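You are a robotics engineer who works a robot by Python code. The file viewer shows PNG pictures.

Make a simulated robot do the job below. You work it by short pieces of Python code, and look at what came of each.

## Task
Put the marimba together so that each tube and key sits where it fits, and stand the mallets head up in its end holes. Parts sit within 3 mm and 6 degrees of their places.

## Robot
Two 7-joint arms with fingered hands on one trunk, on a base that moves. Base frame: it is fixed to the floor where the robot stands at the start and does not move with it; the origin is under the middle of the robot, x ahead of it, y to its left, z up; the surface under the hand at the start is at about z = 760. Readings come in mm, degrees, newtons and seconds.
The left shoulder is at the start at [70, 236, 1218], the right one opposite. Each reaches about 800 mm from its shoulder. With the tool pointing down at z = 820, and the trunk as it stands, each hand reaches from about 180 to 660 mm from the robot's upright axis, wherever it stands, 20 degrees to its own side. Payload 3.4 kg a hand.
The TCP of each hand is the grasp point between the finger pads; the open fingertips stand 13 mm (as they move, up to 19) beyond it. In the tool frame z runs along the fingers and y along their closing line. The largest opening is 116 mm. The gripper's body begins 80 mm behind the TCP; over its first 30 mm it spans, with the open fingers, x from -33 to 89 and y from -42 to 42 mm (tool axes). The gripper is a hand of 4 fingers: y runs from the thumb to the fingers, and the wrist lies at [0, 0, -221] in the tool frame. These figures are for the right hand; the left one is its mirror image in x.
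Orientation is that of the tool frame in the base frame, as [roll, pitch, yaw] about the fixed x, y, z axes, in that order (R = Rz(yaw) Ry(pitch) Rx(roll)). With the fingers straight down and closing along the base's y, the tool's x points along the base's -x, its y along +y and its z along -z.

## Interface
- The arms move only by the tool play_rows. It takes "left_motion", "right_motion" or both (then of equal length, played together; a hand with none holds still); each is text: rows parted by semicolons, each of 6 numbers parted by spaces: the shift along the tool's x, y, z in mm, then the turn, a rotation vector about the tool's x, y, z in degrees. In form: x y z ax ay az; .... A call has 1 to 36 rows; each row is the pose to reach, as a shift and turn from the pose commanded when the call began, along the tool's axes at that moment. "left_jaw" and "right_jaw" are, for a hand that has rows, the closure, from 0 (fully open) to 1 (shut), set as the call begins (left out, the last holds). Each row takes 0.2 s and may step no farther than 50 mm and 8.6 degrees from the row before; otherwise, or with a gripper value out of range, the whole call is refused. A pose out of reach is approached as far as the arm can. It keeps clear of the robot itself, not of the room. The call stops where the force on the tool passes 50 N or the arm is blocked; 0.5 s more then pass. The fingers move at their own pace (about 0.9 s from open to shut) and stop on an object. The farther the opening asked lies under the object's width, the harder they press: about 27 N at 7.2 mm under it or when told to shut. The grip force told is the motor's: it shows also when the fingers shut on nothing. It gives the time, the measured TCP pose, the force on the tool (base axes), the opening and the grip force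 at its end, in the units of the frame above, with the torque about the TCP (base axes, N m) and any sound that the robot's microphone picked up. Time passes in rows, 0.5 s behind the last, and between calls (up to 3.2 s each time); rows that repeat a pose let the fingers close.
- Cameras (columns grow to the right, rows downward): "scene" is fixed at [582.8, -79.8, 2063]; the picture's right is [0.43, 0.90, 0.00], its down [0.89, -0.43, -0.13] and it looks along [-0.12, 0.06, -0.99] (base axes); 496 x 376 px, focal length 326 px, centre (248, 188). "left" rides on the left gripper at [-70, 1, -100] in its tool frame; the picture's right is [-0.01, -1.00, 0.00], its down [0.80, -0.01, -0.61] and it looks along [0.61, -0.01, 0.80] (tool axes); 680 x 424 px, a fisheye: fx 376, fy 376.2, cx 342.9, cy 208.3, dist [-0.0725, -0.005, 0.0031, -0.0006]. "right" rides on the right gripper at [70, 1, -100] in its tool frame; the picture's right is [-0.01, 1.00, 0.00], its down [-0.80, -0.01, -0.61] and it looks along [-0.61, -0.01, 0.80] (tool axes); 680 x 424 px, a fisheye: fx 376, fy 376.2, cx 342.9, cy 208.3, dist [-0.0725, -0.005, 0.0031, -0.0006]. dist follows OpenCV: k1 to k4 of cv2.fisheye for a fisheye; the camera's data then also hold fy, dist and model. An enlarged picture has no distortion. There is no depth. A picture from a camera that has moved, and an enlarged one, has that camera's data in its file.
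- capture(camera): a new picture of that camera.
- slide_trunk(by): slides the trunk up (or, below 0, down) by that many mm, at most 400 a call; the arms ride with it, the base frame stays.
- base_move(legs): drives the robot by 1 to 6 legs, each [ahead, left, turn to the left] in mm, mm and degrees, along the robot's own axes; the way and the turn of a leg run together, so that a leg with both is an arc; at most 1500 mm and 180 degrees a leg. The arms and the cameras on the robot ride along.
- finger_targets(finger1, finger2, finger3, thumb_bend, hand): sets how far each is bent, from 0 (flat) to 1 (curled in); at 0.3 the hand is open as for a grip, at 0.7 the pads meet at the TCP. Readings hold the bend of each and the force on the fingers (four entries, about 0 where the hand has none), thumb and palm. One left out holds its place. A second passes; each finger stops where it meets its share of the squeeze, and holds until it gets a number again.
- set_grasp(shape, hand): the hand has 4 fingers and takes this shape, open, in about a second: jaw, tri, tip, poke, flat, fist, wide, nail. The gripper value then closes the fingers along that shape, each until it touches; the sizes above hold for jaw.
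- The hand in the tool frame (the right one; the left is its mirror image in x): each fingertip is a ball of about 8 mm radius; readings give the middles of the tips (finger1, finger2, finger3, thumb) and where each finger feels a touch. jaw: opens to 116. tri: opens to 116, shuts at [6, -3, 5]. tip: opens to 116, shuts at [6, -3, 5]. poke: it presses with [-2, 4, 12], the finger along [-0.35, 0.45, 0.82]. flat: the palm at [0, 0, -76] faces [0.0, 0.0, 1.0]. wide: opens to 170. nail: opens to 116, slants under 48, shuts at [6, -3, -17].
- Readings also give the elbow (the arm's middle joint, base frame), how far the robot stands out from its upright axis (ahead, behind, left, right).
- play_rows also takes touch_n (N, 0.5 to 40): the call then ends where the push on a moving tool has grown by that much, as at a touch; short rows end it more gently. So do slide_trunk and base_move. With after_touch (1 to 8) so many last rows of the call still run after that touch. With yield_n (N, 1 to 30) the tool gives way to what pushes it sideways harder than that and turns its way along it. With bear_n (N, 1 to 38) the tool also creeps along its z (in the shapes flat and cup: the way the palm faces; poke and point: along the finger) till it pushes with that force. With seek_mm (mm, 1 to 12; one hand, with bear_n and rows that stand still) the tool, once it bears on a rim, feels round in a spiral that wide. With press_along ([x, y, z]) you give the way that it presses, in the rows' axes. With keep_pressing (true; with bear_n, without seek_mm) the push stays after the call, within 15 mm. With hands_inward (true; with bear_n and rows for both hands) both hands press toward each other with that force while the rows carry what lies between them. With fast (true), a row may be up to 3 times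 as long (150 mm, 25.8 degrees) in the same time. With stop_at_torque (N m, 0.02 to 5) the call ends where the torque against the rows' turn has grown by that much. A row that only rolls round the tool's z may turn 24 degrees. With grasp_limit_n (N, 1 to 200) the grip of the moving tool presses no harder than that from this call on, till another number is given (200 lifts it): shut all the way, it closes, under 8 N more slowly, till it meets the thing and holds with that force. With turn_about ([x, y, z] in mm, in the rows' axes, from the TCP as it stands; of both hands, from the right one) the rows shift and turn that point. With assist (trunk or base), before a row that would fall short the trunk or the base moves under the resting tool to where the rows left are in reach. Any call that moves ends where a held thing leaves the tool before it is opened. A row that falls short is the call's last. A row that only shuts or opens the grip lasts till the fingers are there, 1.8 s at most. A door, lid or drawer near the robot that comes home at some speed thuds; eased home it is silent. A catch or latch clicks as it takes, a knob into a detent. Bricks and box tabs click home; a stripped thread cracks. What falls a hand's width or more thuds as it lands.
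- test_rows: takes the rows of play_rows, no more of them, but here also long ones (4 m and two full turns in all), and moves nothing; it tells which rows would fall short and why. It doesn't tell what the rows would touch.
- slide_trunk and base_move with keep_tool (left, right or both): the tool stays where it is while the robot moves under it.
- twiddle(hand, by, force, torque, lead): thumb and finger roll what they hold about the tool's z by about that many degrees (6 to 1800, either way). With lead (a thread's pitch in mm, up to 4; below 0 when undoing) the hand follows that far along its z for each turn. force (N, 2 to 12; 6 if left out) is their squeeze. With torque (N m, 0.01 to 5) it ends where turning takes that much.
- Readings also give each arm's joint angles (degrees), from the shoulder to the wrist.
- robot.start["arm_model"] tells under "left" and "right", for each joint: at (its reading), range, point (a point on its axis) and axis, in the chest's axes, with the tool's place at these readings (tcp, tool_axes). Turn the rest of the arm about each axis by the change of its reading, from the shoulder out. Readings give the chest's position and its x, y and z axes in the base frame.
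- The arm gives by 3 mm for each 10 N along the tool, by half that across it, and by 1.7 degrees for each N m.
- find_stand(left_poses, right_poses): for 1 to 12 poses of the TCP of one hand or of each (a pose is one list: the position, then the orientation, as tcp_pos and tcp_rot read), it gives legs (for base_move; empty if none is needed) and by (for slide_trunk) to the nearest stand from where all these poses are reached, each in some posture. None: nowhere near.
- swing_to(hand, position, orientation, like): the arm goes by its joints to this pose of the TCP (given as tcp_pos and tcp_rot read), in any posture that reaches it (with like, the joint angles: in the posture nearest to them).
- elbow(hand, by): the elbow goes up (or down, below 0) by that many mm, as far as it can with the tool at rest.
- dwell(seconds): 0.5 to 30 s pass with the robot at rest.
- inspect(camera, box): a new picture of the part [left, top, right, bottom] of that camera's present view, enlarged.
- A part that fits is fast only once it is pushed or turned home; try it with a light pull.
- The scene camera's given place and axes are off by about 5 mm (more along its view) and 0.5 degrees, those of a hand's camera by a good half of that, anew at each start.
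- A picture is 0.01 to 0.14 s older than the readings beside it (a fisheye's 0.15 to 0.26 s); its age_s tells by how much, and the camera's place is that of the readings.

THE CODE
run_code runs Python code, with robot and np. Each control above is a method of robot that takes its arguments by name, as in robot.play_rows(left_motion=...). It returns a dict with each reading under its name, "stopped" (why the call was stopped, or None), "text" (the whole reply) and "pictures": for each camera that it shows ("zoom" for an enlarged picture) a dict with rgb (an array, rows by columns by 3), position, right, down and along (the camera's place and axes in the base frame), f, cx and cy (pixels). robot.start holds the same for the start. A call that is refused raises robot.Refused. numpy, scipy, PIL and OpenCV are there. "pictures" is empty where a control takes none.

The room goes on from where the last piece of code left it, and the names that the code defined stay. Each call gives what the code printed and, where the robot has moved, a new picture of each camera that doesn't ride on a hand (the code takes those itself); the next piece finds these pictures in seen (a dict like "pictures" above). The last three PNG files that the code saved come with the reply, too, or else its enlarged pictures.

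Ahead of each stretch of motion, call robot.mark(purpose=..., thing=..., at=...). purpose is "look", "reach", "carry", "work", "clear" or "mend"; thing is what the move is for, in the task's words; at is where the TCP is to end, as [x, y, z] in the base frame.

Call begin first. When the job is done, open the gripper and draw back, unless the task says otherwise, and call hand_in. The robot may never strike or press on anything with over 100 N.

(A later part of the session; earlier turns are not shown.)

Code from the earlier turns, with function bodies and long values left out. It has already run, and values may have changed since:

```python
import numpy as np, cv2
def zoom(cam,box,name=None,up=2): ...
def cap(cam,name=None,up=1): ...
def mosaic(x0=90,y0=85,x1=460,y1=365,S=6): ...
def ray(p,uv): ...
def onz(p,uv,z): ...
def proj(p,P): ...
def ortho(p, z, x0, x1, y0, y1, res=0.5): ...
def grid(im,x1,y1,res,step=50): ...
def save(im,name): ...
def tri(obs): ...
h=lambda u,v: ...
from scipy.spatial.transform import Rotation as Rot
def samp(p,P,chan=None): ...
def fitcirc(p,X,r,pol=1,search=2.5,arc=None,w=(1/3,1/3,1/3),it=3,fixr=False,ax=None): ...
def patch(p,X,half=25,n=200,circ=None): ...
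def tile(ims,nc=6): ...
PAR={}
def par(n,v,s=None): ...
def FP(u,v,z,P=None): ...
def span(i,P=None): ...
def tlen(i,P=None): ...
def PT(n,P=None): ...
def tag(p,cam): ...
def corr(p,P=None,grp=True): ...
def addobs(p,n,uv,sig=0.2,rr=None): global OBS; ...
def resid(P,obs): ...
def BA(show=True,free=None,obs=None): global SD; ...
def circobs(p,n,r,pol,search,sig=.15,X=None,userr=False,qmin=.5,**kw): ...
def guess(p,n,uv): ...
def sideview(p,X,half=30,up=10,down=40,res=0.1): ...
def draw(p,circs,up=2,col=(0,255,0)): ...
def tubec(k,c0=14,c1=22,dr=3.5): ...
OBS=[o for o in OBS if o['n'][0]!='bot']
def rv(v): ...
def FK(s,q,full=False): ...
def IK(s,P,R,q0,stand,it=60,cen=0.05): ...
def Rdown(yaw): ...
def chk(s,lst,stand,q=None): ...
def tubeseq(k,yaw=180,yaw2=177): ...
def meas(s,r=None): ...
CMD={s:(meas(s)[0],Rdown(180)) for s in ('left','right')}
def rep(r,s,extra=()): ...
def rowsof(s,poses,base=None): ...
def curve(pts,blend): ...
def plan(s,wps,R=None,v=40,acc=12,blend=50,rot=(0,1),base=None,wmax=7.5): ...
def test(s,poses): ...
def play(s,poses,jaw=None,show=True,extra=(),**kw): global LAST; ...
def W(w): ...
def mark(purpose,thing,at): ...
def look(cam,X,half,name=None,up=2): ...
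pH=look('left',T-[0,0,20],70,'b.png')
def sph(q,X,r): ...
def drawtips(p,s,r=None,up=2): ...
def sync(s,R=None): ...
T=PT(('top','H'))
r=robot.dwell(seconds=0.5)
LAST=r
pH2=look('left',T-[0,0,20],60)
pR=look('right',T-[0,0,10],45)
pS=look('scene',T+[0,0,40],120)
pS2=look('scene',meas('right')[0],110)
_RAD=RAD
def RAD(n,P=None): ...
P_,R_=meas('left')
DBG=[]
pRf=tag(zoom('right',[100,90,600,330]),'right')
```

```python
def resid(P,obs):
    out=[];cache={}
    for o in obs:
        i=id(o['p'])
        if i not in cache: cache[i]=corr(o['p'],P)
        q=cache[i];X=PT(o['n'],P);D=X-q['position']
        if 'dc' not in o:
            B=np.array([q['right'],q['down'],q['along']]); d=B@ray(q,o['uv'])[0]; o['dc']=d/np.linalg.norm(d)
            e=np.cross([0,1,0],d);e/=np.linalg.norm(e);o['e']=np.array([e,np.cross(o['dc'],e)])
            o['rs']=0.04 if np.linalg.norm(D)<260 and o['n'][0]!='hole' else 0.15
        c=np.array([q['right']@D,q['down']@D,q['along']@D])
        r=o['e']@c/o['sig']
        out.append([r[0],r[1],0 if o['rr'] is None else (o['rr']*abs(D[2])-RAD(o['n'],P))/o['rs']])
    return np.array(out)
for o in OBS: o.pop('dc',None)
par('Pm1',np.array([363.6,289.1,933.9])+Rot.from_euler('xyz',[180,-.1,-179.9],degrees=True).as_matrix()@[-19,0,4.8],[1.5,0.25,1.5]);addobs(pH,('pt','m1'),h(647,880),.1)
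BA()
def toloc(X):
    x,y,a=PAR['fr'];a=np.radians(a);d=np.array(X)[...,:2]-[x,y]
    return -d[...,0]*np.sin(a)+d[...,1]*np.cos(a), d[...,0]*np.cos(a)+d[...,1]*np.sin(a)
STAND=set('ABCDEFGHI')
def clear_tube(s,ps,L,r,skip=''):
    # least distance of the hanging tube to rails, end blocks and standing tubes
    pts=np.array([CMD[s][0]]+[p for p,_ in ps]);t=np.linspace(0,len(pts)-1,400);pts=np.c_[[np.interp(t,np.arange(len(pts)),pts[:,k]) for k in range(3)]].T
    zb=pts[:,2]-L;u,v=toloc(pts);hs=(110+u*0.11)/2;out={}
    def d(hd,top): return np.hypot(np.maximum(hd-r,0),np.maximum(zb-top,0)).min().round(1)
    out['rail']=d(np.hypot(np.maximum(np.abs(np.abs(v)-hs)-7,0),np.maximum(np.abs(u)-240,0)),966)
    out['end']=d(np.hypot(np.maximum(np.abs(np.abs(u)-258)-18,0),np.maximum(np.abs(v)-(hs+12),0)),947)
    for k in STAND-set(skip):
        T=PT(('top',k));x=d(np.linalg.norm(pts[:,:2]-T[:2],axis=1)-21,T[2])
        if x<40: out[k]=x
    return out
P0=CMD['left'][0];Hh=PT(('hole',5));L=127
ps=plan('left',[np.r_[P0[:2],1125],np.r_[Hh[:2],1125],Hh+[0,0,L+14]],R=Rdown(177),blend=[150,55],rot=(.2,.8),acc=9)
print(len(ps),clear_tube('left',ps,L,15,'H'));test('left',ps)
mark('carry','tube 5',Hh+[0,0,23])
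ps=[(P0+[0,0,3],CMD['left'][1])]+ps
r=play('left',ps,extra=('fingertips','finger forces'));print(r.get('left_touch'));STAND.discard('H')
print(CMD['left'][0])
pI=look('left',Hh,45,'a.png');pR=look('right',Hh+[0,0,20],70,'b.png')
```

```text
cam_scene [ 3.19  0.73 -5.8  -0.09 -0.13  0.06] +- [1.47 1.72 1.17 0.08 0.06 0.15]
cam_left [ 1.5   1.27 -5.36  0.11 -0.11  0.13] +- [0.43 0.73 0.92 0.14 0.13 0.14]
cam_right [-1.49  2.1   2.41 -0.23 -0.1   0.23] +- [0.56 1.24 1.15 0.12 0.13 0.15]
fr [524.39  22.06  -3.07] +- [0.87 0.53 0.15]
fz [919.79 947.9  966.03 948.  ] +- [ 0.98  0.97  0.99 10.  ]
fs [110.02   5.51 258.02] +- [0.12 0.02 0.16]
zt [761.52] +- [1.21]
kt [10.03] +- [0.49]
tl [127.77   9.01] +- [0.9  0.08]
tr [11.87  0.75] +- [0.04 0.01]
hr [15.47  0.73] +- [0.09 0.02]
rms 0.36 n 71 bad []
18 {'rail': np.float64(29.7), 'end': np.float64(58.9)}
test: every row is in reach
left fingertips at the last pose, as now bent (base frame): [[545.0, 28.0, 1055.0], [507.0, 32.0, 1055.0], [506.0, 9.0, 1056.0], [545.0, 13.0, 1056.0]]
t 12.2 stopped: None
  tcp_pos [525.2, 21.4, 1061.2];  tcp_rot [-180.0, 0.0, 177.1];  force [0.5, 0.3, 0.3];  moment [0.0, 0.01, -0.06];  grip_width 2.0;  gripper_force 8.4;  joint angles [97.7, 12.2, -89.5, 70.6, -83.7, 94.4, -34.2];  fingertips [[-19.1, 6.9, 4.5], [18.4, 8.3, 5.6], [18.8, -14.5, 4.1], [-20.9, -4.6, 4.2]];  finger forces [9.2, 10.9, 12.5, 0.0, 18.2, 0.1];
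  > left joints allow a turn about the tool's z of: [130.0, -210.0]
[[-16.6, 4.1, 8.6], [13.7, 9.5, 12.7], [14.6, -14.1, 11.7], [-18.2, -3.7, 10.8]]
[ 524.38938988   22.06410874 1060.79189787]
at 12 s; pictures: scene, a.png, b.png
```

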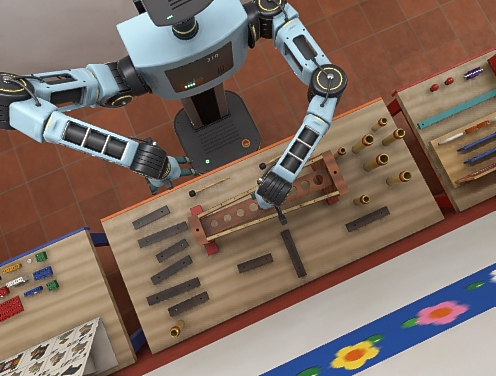

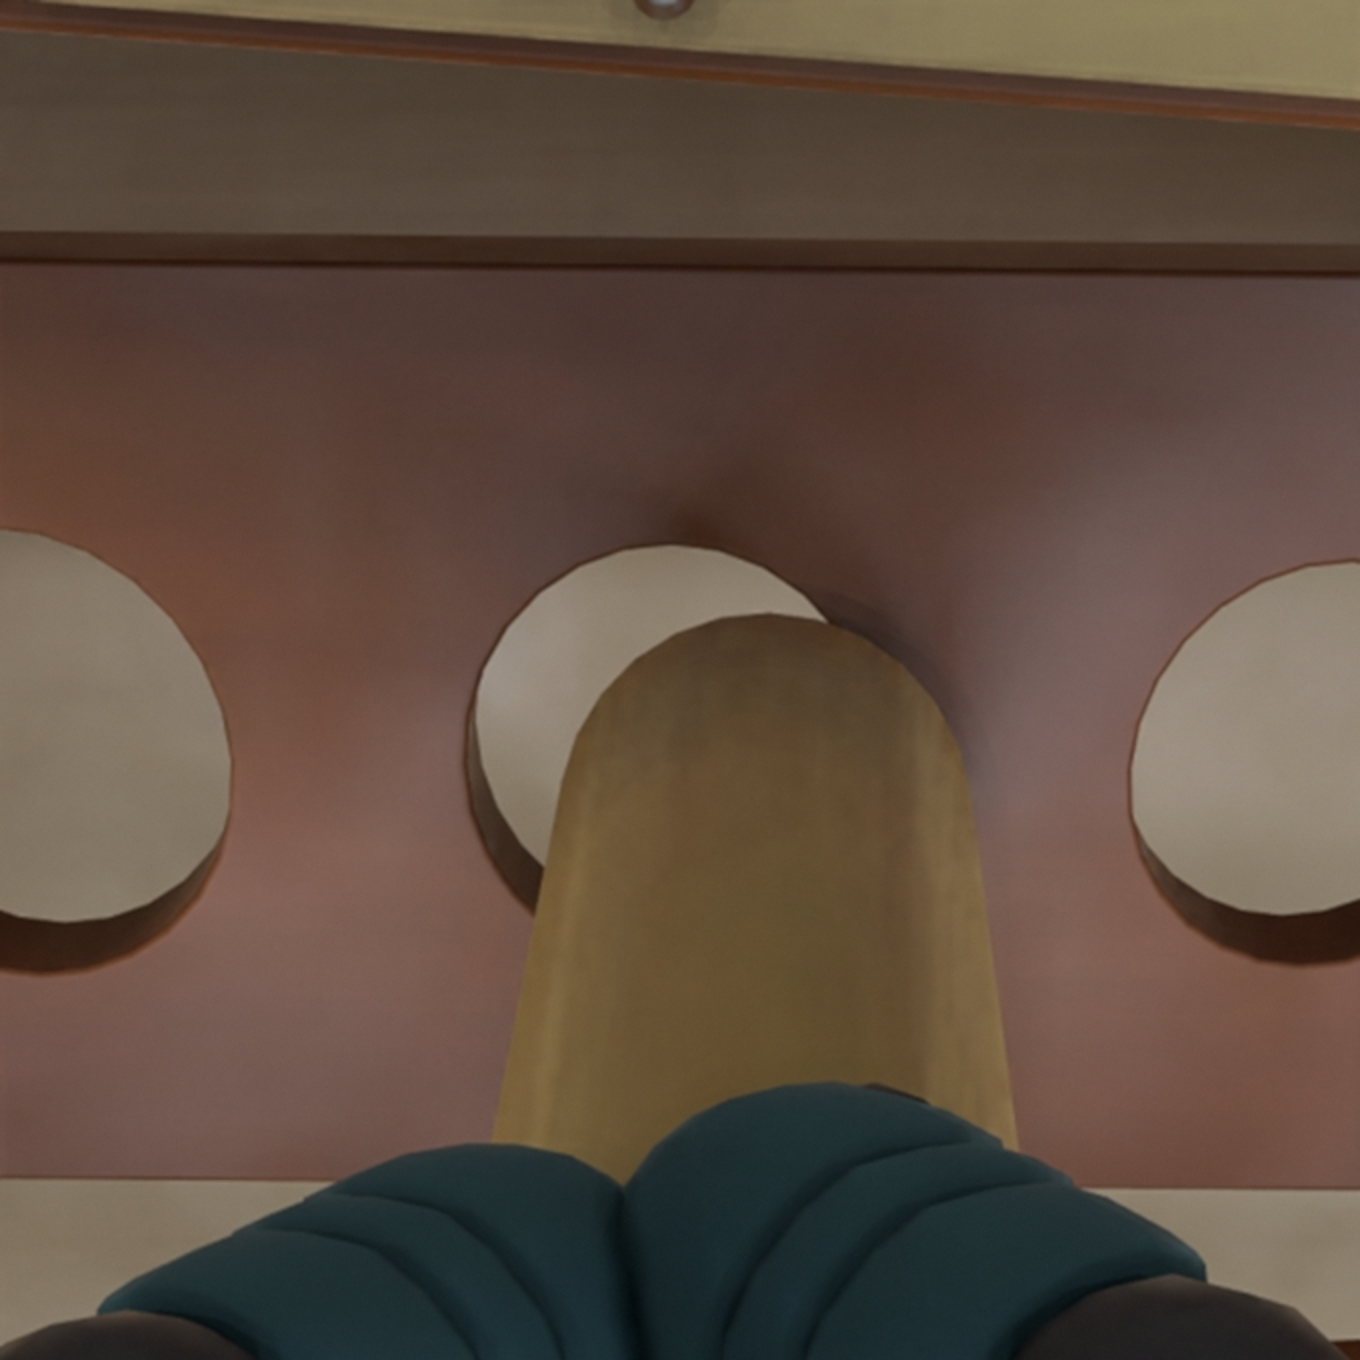

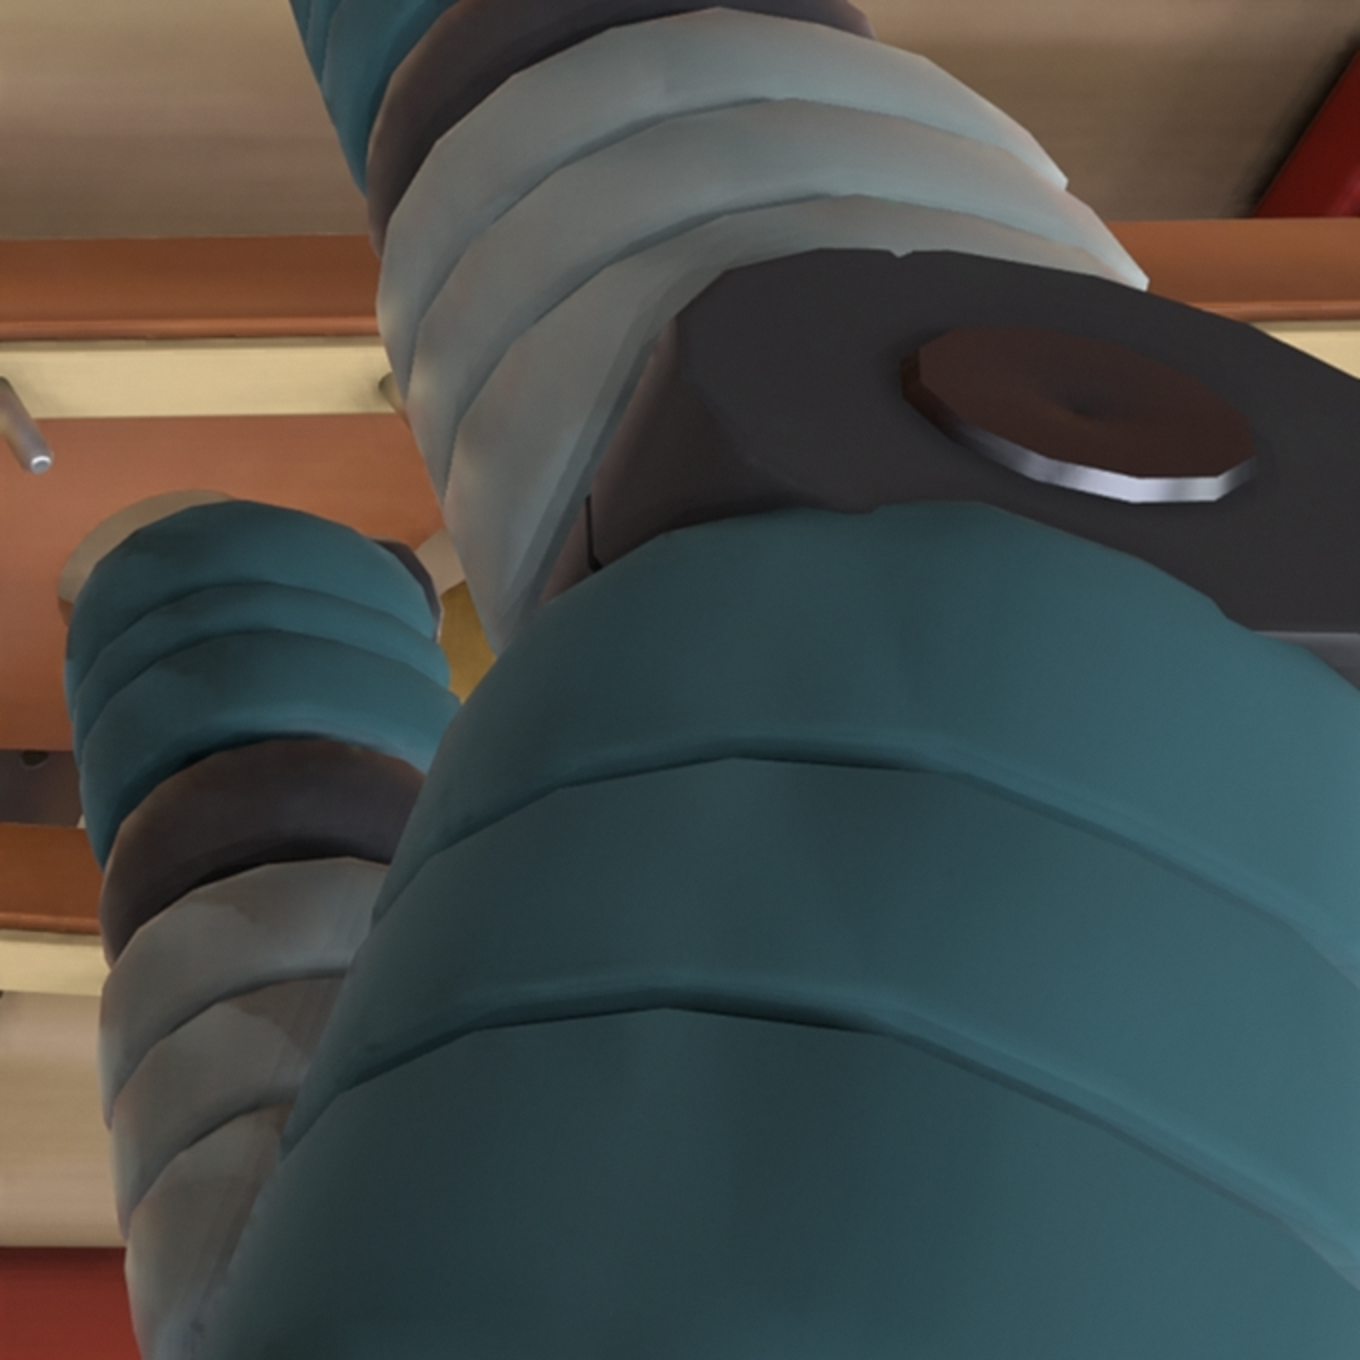

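```python
DBG=[]
pW=look('left',Hh+[0,0,0],115)
for i in (3,4,5,6,7): print(i,circobs(pW,('hole',i),RAD(('hole',i)),0,1.2,userr=True,qmin=.3))
save(tile(DBG,5),'c.png')
BA()
def heldtube(s,i,pb=None,name='a.png',g=0):
    P,R=meas(s);L=tlen(i);ri=PAR['tr'][0]+PAR['tr'][1]*(i-5);ro=ri+3.0
    pt=look(s,P+R@[0,0,-g],40);q=corr(pt)
    X=P+R@[0,0,-g];X,rr,ql=fitcirc(q,X,ri,1,4);X=q['position']+(X-q['position'])*ri/rr
    B=X+R@[0,0,L];pb=pb or look(s,B,40);qb=corr(pb);d=qb['position']-B;a=np.degrees(np.arctan2(d[1],d[0]))
    # coarse search for the foot's arc
    aa=np.radians(np.linspace(a-80,a+80,40));U=np.c_[np.cos(aa),np.sin(aa),0*aa];best=None
    gx=np.arange(-14,14.1,.5);G=np.array([[x,y,0] for x in gx for y in gx])
    ci=samp(qb,B+G[:,None,:]+U[None]*(ro-.6));co=samp(qb,B+G[:,None,:]+U[None]*(ro+.6))
    sc=np.nan_to_num(np.sqrt(np.linalg.norm(ci-co,axis=2))).sum(1);B=B+G[sc.argmax()]
    for it in range(3):
        ax=(X-B)/np.linalg.norm(X-B);Bz=X-ax*L;B=q['position']+(B-q['position'])*(Bz[2]-q['position'][2])/(B[2]-q['position'][2])
        e1=np.cross([0,1,0],ax);e1/=np.linalg.norm(e1);e2=np.cross(ax,e1)
        X0=X;X,rr,ql=fitcirc(q,X,ri,1,.8,ax=(e1,e2),it=2);X=q['position']+(X-q['position'])*ri/rr
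        B,_,qlb=fitcirc(qb,B,ro,0,.8,arc=(a-80,a+80),fixr=True,ax=(e1,e2),it=2)
    ax=(X-B)/np.linalg.norm(X-B)
    print('top tool',(R.T@(X-P)).round(2),'q %.2f'%ql,' foot tool',(R.T@(B-P)).round(2),'q %.2f'%qlb,' foot',B.round(2),'tilt',np.degrees(ax[:2]).round(2),'foot-hole',(B-PT(('hole',i))).round(2))
    save(np.hstack([patch(q,X,30,400,ri),patch(qb,B,30,400,ro)]),name)
    return X,B
X,B=heldtube('left',5,pI)
cap('left','b.png',1.5)
```

```text
3 (array([-0.32653915,  0.89329522,  0.        ]), np.float64(14.21754789202707), np.float64(0.9222222222222223))
4 (array([-0.41122545,  0.98985753,  0.        ]), np.float64(14.936064248434311), np.float64(0.9111111111111111))
5 (array([1.25847585, 1.16793504, 0.        ]), np.float64(14.269330948508715), np.float64(0.3333333333333333))
6 (array([-0.52938853,  1.20684399,  0.        ]), np.float64(16.48599166022498), np.float64(0.9))
7 (array([-0.49281646,  1.34132652,  0.        ]), np.float64(17.171953380378667), np.float64(0.9222222222222222))
cam_scene [ 3.52  0.41 -5.78 -0.1  -0.14  0.02] +- [1.35 1.64 1.13 0.08 0.06 0.11]
cam_left [ 1.5   1.28 -5.21  0.15 -0.06  0.13] +- [0.41 0.72 0.89 0.13 0.1  0.12]
cam_right [-1.42  2.37  2.47 -0.23 -0.08  0.2 ] +- [0.54 1.08 0.98 0.12 0.12 0.12]
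fr [524.46  22.27  -3.03] +- [0.74 0.43 0.11]
fz [919.96 948.06 966.18 948.  ] +- [ 0.92  0.92  0.94 10.  ]
fs [110.01   5.51 257.98] +- [0.12 0.02 0.16]
zt [761.66] +- [1.15]
kt [10.04] +- [0.49]
tl [127.78   9.  ] +- [0.88 0.08]
tr [11.86  0.75] +- [0.03 0.01]
hr [15.58  0.74] +- [0.06 0.02]
rms 0.94 n 76 bad [('left', ('hole', 5), [1.5, 10.6, -8.9])]
top tool [ 0.29 -2.78 -1.92] q 0.82  foot tool [ -3.72   0.74 125.82] q 0.72  foot [528.95  21.95 935.38] tilt [-1.87 -1.49] foot-hole [ 4.49 -0.32 15.41]
at 12 s; pictures: c.png, a.png, b.png
```

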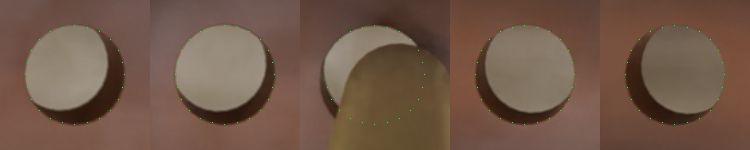

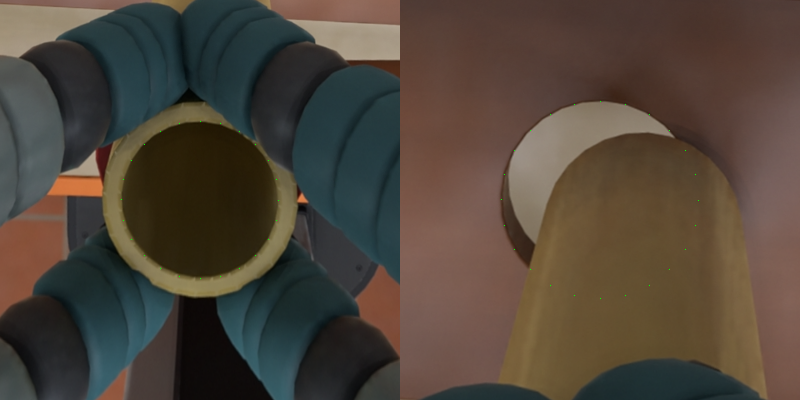

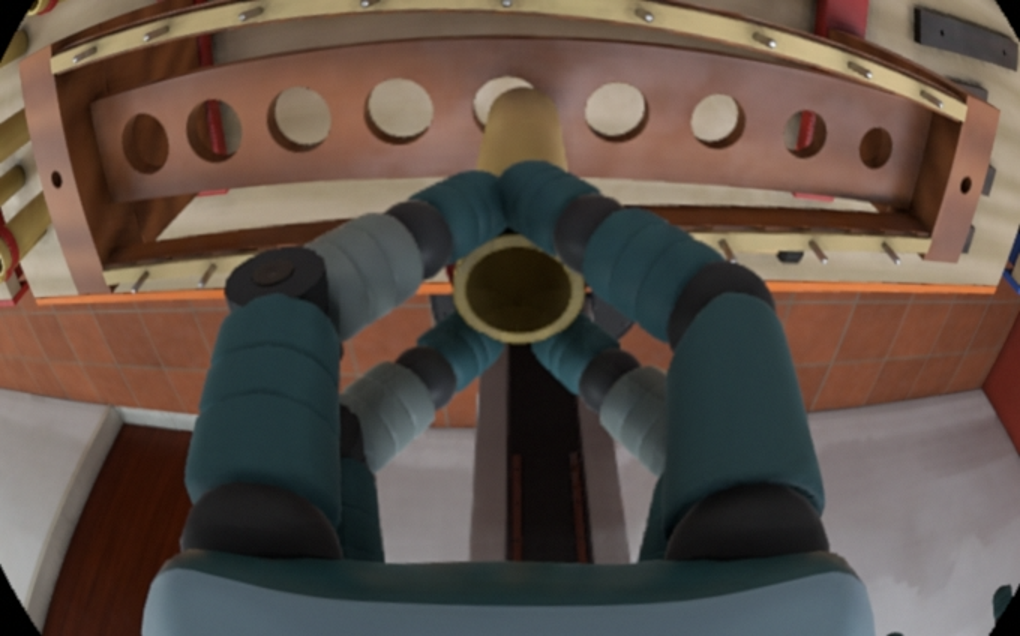

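```python
OBS=[o for o in OBS if not(o['p'] is pW and o['n']==('hole',5))]
def yel(p):
    q=dict(p);im=p['rgb'].astype(np.float32);y=(im[...,1]-im[...,2])/(im.sum(2)+30)*1000
    q['rgb']=np.repeat(y[...,None],3,2);return q
def heldtube(s,i,pb=None,name='a.png',g=0):
    P,R=meas(s);L=tlen(i);ri=PAR['tr'][0]+PAR['tr'][1]*(i-5);ro=ri+3.0
    pt=look(s,P+R@[0,0,-g],40);q=corr(pt)
    X=P+R@[0,0,-g];X,rr,ql=fitcirc(q,X,ri,1,4);X=q['position']+(X-q['position'])*ri/rr
    B=X+R@[0,0,L];pb=pb or look(s,B,40);qb=corr(pb);qy=yel(qb);d=qb['position']-B;a=np.degrees(np.arctan2(d[1],d[0]))
    aa=np.radians(np.linspace(a-80,a+80,40));U=np.c_[np.cos(aa),np.sin(aa),0*aa]
    gx=np.arange(-14,14.1,.5);G=np.array([[x,y,0] for x in gx for y in gx])
    ci=samp(qy,B+G[:,None,:]+U[None]*(ro-.8));co=samp(qy,B+G[:,None,:]+U[None]*(ro+.8))
    sc=np.nan_to_num(np.clip((ci-co)[...,0],-60,60)).sum(1);B=B+G[sc.argmax()]
    for it in range(3):
        ax=(X-B)/np.linalg.norm(X-B);Bz=X-ax*L;B=qb['position']+(B-qb['position'])*(Bz[2]-qb['position'][2])/(B[2]-qb['position'][2])
        e1=np.cross([0,1,0],ax);e1/=np.linalg.norm(e1);e2=np.cross(ax,e1)
        X,rr,ql=fitcirc(q,X,ri,1,.8,ax=(e1,e2),it=2);X=q['position']+(X-q['position'])*ri/rr
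        B,_,qlb=fitcirc(qy,B,ro,-1,.8,arc=(a-80,a+80),fixr=True,ax=(e1,e2),it=2)
    ax=(X-B)/np.linalg.norm(X-B)
    print('top tool',(R.T@(X-P)).round(2),'q %.2f'%ql,' foot tool',(R.T@(B-P)).round(2),'q %.2f'%qlb,' foot',B.round(2),'tilt',np.degrees(ax[:2]).round(2),'foot-hole',(B-PT(('hole',i))).round(2))
    save(np.hstack([patch(q,X,30,400,ri),patch(qb,B,30,400,ro)]),name)
    return X,B
DBG=[]
for u,ns in ((-190,[('hole',1),('hole',2),('mh',-1)]),(190,[('hole',8),('hole',9),('mh',1)])):
    p=look('left',FP(u,0,930),75)
    for n in ns: print(n,circobs(p,n,RAD(n) or 5.65,0 if n[0]=='hole' else 1,1.0,userr=n[0]=='hole'))
save(tile(DBG,6),'c.png')
BA()
X,B=heldtube('left',5,pI)
pP=look('left',PT(('pin',7,1)),70,'b.png')
```

```text
('hole', 1) (array([-0.0522663, -0.402788 ,  0.       ]), np.float64(12.678030603854182), np.float64(0.9333333333333333))
('hole', 2) (array([ 0.06626988, -0.1299437 ,  0.        ]), np.float64(13.485838235530231), np.float64(0.7666666666666667))
('mh', -1) (array([-0.05700967, -0.717505  ,  0.        ]), np.float64(5.5636679971267515), np.float64(0.9777777777777777))
('hole', 8) (array([-0.08003192, -0.27674908,  0.        ]), np.float64(17.80006149163779), np.float64(0.7999999999999999))
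('hole', 9) (array([-0.09423268, -0.48738358,  0.        ]), np.float64(18.488565564917675), np.float64(0.8333333333333334))
('mh', 1) (array([ 0.04928166, -0.79532603,  0.        ]), np.float64(5.557211542520792), np.float64(0.9333333333333333))
cam_scene [ 3.53  0.58 -5.78 -0.1  -0.12 -0.04] +- [1.34 1.63 1.1  0.08 0.06 0.1 ]
cam_left [ 1.67  1.36 -5.15  0.19 -0.11  0.05] +- [0.4  0.71 0.89 0.12 0.1  0.1 ]
cam_right [-1.43  2.69  2.85 -0.23 -0.04  0.16] +- [0.54 1.06 0.94 0.12 0.11 0.12]
fr [524.67  22.57  -2.97] +- [0.71 0.39 0.1 ]
fz [919.89 947.99 966.1  948.  ] +- [ 0.91  0.91  0.93 10.  ]
fs [110.01   5.51 257.99] +- [0.12 0.02 0.14]
zt [761.53] +- [1.15]
kt [10.03] +- [0.49]
tl [127.98   9.03] +- [0.87 0.07]
tr [11.85  0.75] +- [0.03 0.01]
hr [15.6   0.73] +- [0.05 0.02]
rms 0.36 n 81 bad []
top tool [ 0.96 -2.81 -0.77] q 1.00  foot tool [  0.77  -5.74 127.17] q 0.98  foot [524.14  15.71 934.03] tilt [-0.02  1.31] foot-hole [-0.53 -6.86 14.14]
at 12 s; pictures: c.png, a.png, b.png
```

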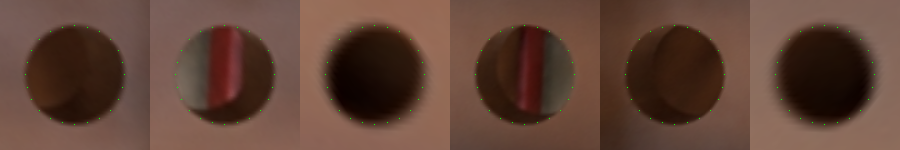

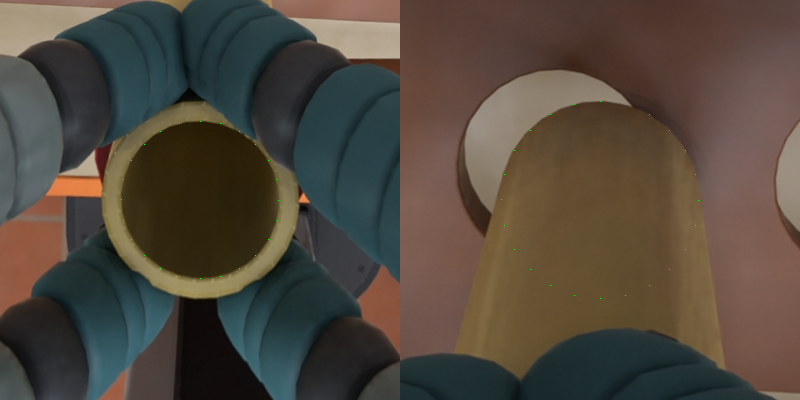

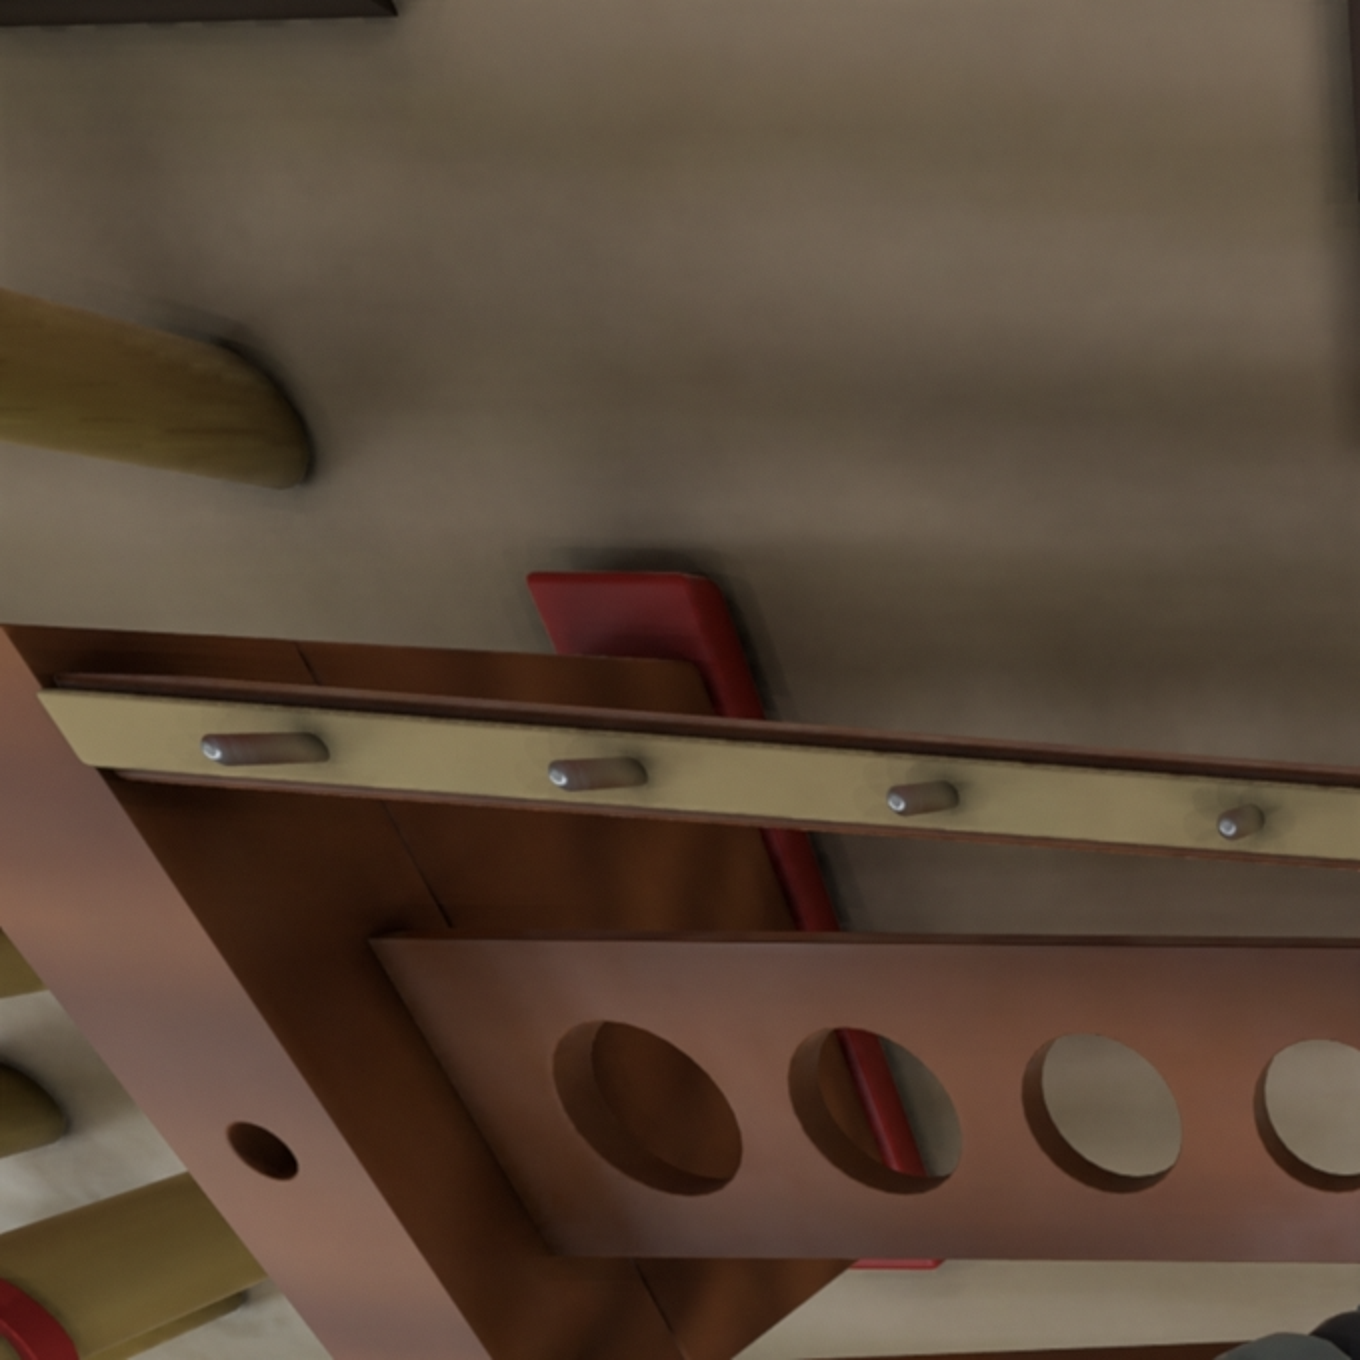

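```python
def aim(s,X,B,target):
    # commanded pose that puts the held foot at target with the axis upright
    P,R=meas(s);Pc,Rc=CMD[s];ax=(X-B)/np.linalg.norm(X-B);D=rv(np.cross(ax,[0,0,1]))
    return target+D@(P-B)+(Pc-P),D@Rc
Hh=PT(('hole',5))
Pa,Ra=aim('left',X,B,Hh)
ps=plan('left',[Pa+[0,0,6]],R=Ra,v=5,acc=5)+[(Pa+[0,0,z],Ra) for z in (3,0,-4,-8,-12)]
mark('carry','tube 5',Pa-[0,0,106])
r=play('left',ps,touch_n=3,extra=('fingertips','finger forces'))
print(CMD['left'][0]-meas('left')[0])
pI=look('left',Hh,45,'a.png')
```

```text
t 14.5 stopped: None
  tcp_pos [526.4, 26.4, 1033.5];  tcp_rot [178.9, -0.1, 177.2];  force [-0.7, -1.2, 1.0];  moment [0.0, 0.04, -0.02];  grip_width 1.9;  gripper_force 8.4;  joint angles [95.6, 12.5, -91.3, 71.5, -85.5, 92.6, -33.9];  fingertips [[-19.1, 6.9, 4.5], [18.6, 9.3, 4.2], [18.8, -14.5, 4.1], [-20.9, -4.6, 4.2]];  finger forces [8.8, 11.0, 11.6, 0.1, 17.3, 0.0];
  > left joints allow a turn about the tool's z of: [130.0, -210.0]
[-1.4395651  -0.39394914  1.24526878]
at 14 s; pictures: scene, a.png
```

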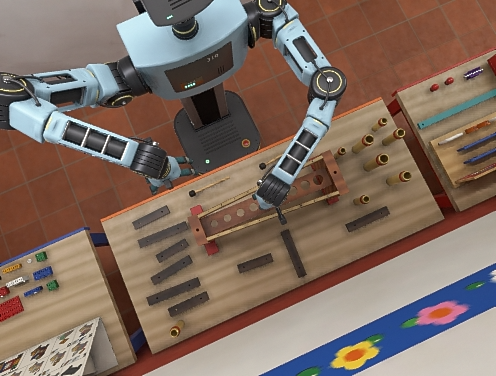

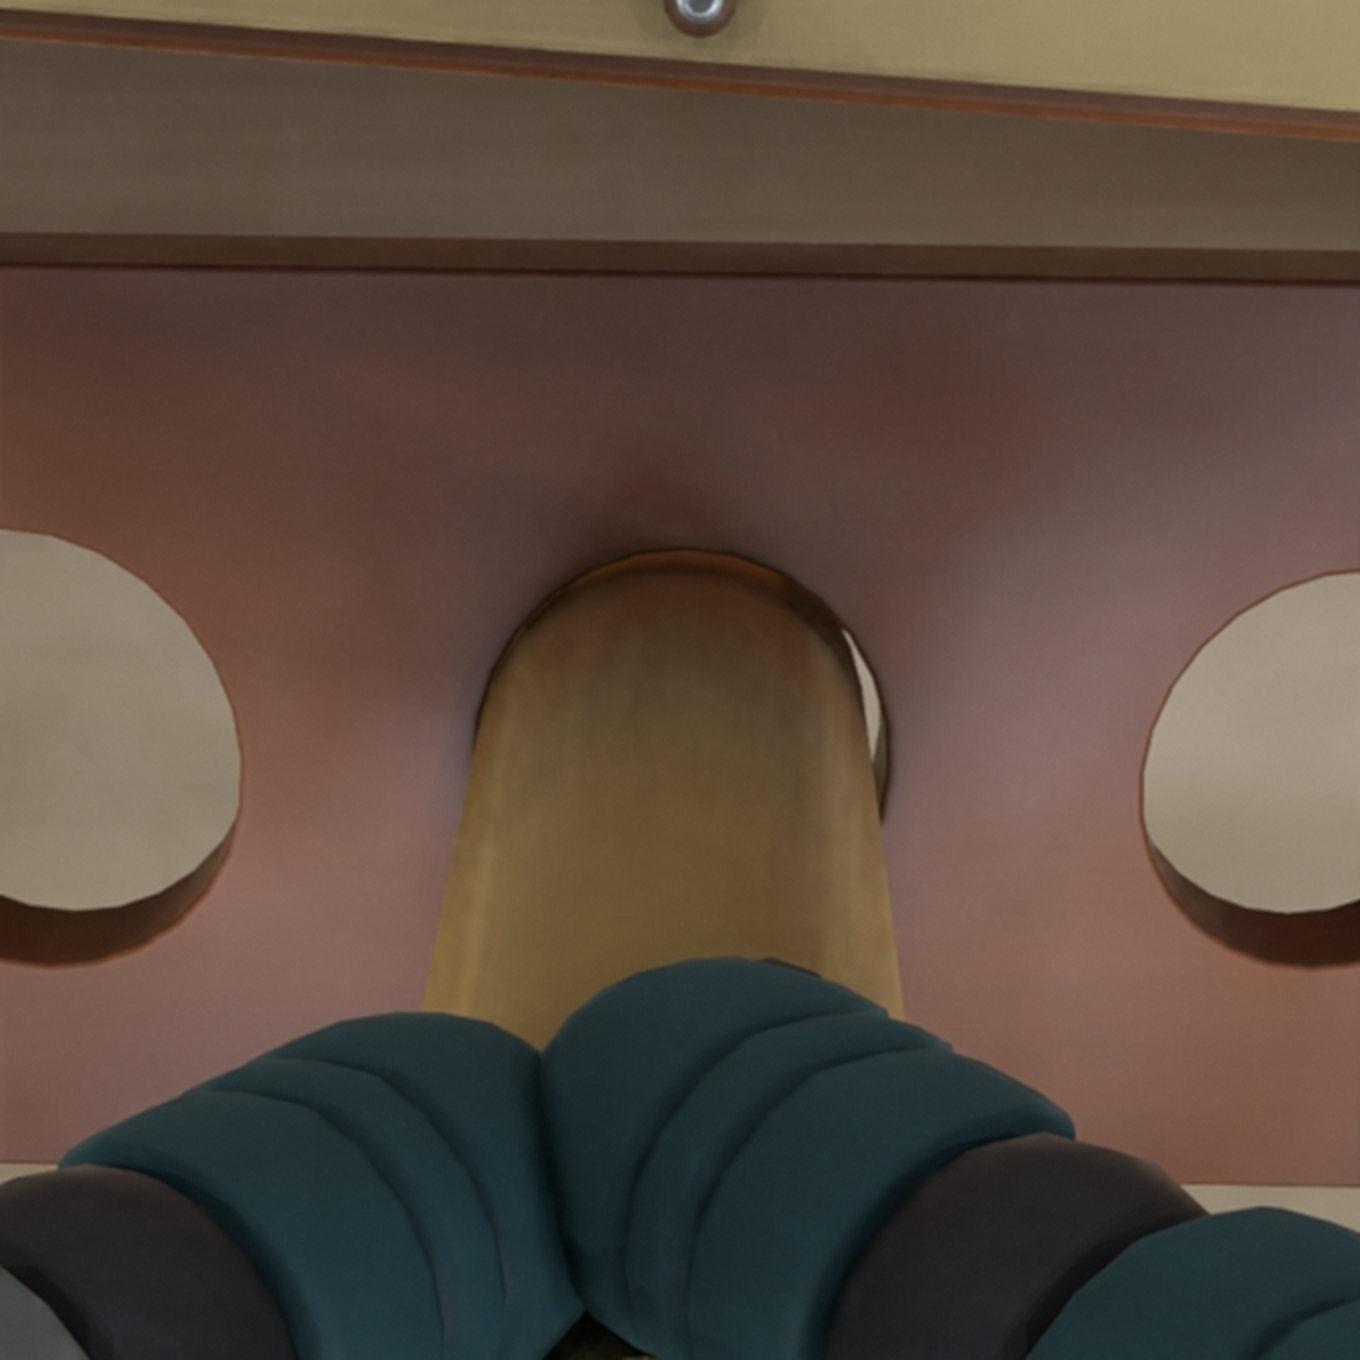

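```python
P,R=meas('left');off=CMD['left'][0]-P
top_t=np.array([0.96,-2.81,-0.77])
G=Hh+[0,0,22]-R@top_t;print(G)
ps=plan('left',[G+off+[0,0,3]],v=20,acc=10)+[(G+off+[0,0,z],CMD['left'][1]) for z in (1.5,0,-1.5,-3)]
mark('carry','tube 5',G)
r=play('left',ps,touch_n=4,extra=('fingertips','finger forces'))
pI=look('left',Hh,60,'a.png')
```

```text
[525.77021232  25.33942569 941.1716449 ]
t 19.5 stopped: stopped in row 11 (left hand): the force on the tool changed by as much as was asked; the commanded pose now lies on the row's line, as far along as the tool got
  tcp_pos [525.3, 24.8, 940.5];  tcp_rot [178.7, -0.1, 177.1];  force [2.6, -0.3, -0.4];  moment [0.0, -0.05, -0.01];  grip_width 1.7;  gripper_force 12.6;  joint angles [87.2, 11.8, -96.2, 70.8, -91.2, 83.7, -33.6];  fingertips [[-19.1, 6.9, 4.5], [18.6, 9.3, 4.2], [18.8, -14.5, 4.1], [-20.9, -4.6, 4.2]];  finger forces [11.3, 14.4, 11.1, 0.0, 19.1, 0.0];
  > left joints allow a turn about the tool's z of: [130.0, -200.0]
  > stopped in row 11 (left hand): the force on the tool changed by as much as was asked; the commanded pose now lies on the row's line, as far along as the tool got
at 20 s; pictures: scene, a.png
```

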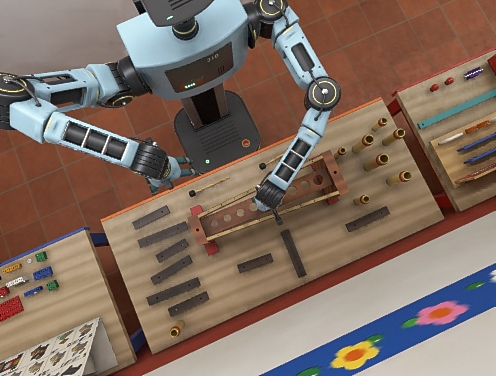

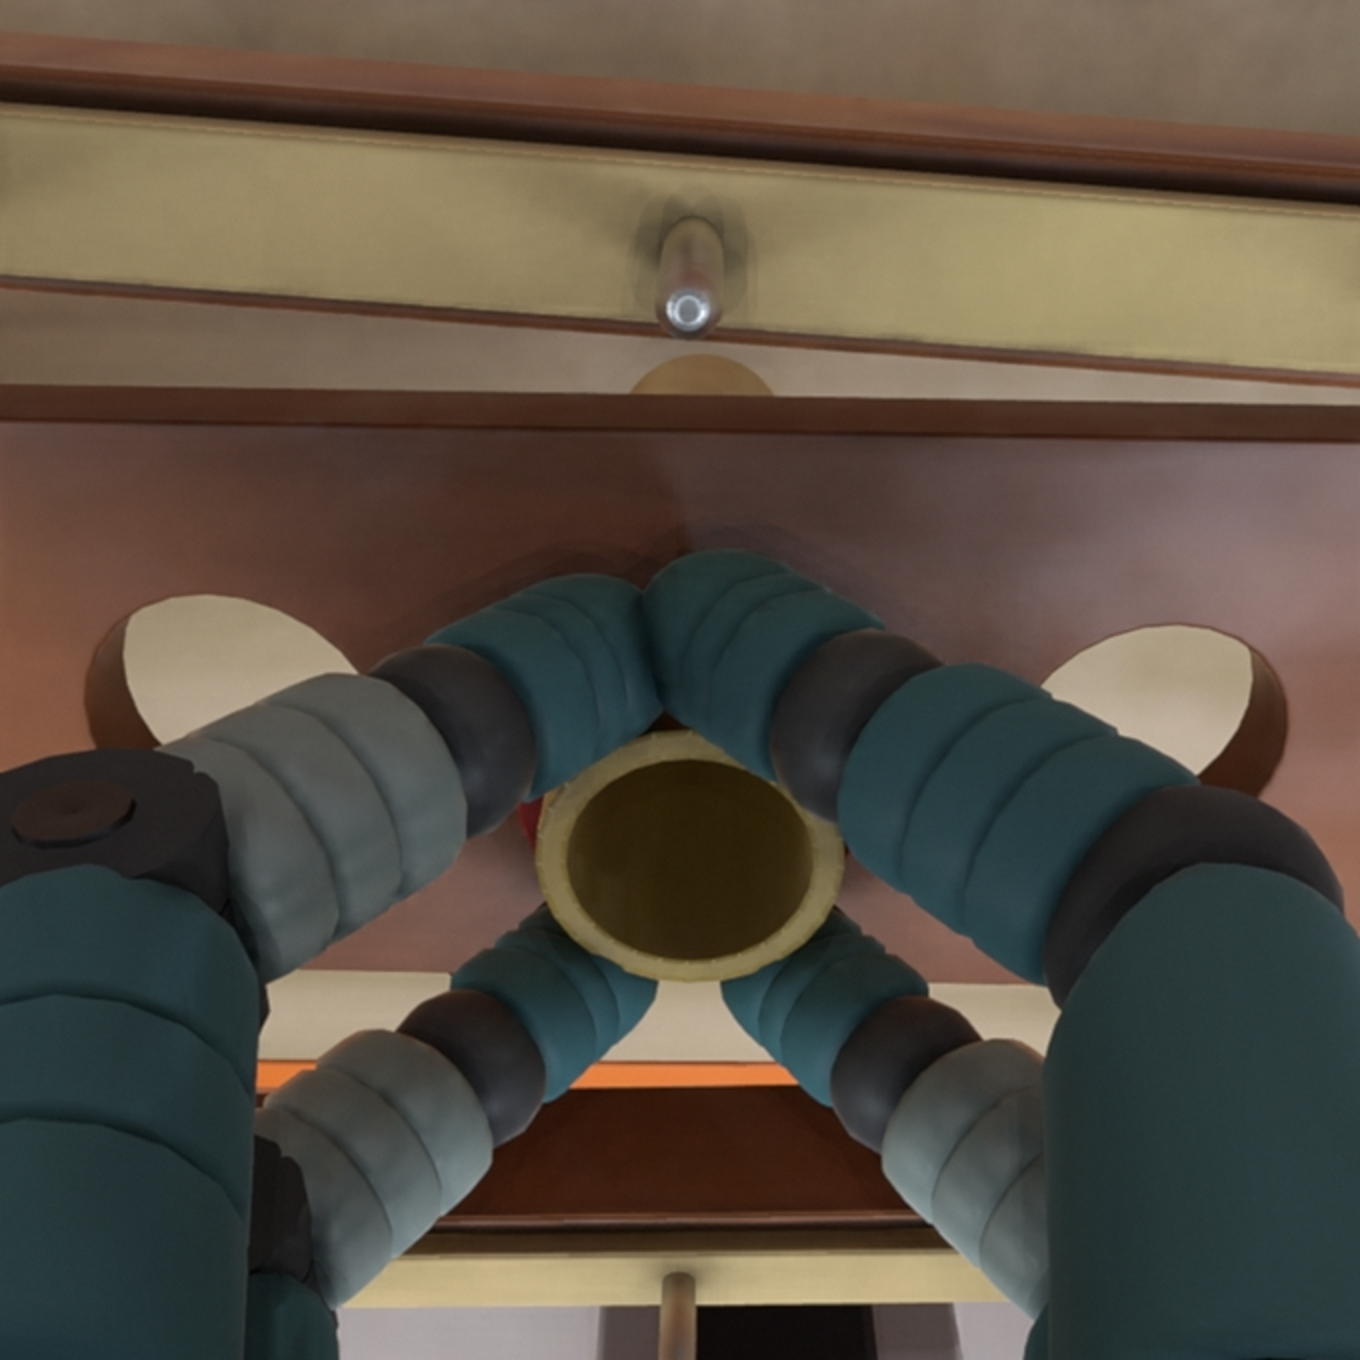

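```python
DBG=[]
for i in (4,6): print(i,circobs(pI,('hole',i),RAD(('hole',i)),0,1.2,userr=True,qmin=.3))
addobs(pI,('pin',5,1),h(688,310),.15)
for i,uv in ((9,(211,749)),(8,(558,776)),(7,(897,801)),(6,(1228,827))): addobs(pP,('pin',i,1),h(*uv),.25)
BA()
q=corr(pI);print('pin foot z',[ (z,onz(q,h(693,247),z)[0].round(1)) for z in (948,950,952)],PT(('pin',5,1)))
P0=CMD['left'][0];C=PT(('top','C'));goal=C+[-200,70,70]
ps=plan('left',[P0+[0,0,75],goal+[0,0,15],goal],R=Rdown(180),blend=[45,10],rot=(.1,.9));test('left',ps)
mark('clear','tube 5',P0+[0,0,75])
r=play('left',[CMD['left']],jaw=W(26),show=False)
mark('reach','tube 9',C)
r=play('left',ps)
r=robot.base_move(legs=[[200,-70,0]]);LAST=r;rep(r,'left');rep(r,'right');print(r['robot x, y, heading'],r['chest position'],r['chest axes'])
cap('left','a.png',1.5);cap('right','b.png',1.5)
```

```text
4 (array([ 0.29090688, -0.59296054,  0.        ]), np.float64(14.930059844524944), np.float64(0.4444444444444445))
6 (array([ 0.20909241, -0.97051581,  0.        ]), np.float64(16.435244459590063), np.float64(0.4222222222222222))
cam_scene [ 3.75  0.93 -5.93 -0.08 -0.14 -0.01] +- [1.31 1.59 1.1  0.07 0.06 0.09]
cam_left [ 1.67  1.19 -5.18  0.12 -0.14  0.08] +- [0.38 0.68 0.88 0.09 0.09 0.09]
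cam_right [-1.42  2.69  2.61 -0.2  -0.07  0.18] +- [0.53 1.02 0.89 0.12 0.11 0.12]
fr [524.55  22.38  -3.  ] +- [0.66 0.36 0.09]
fz [919.78 947.88 966.4  948.  ] +- [ 0.9   0.9   0.91 10.  ]
fs [110.05   5.51 258.01] +- [0.11 0.02 0.14]
zt [761.41] +- [1.13]
kt [10.03] +- [0.49]
tl [127.97   9.01] +- [0.85 0.07]
tr [11.86  0.75] +- [0.03 0.01]
hr [15.62  0.73] +- [0.04 0.02]
rms 0.39 n 88 bad []
pin foot z [(948, array([579.3,  19.5, 948. ])), (950, array([579.7,  19.4, 950. ])), (952, array([580. ,  19.4, 952. ]))] [579.50372968  19.50245005 966.40357878]
test: every row is in reach
left fingertips at the last pose, as now bent (base frame): [[387.0, 544.0, 993.0], [349.0, 546.0, 993.0], [349.0, 523.0, 993.0], [389.0, 532.0, 993.0]]
t 25.9 stopped: None
  tcp_pos [369.2, 536.6, 996.1];  tcp_rot [-179.9, 0.1, -179.9];  force [-0.5, 0.5, 0.2];  moment [0.03, 0.03, 0.01];  grip_width 26.2;  gripper_force 0.1;  joint angles [87.2, 97.4, -87.6, 98.0, -89.7, 89.4, -89.3];
  > left joints allow a turn about the tool's z of: [80.0, -260.0]
t 28.0 stopped: None
  tcp_pos [566.4, 469.2, 995.8];  tcp_rot [-179.9, 0.0, -179.9];  force [0.2, -0.2, -0.4];  moment [-0.01, -0.01, 0.01];  grip_width 26.2;  gripper_force 0.0;  joint angles [87.2, 97.3, -87.6, 97.8, -89.6, 89.5, -89.4];
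t 28.0 stopped: None
  tcp_pos [550.3, -279.4, 1133.9];  tcp_rot [180.0, -0.2, 179.9];  force [0.2, 0.1, -0.1];  moment [-0.02, 0.01, -0.04];  grip_width 115.9;  gripper_force 0.1;  joint angles [-9.6, 137.5, 28.9, 126.2, -43.8, 73.2, 135.8];
[192.2, -69.3, -0.1] [199.8, -68.0, 1218.8] [[1.0, 0.0, -0.003], [0.0, 1.0, -0.0007], [0.003, 0.0007, 1.0]]
at 28 s; pictures: scene, a.png, b.png
```

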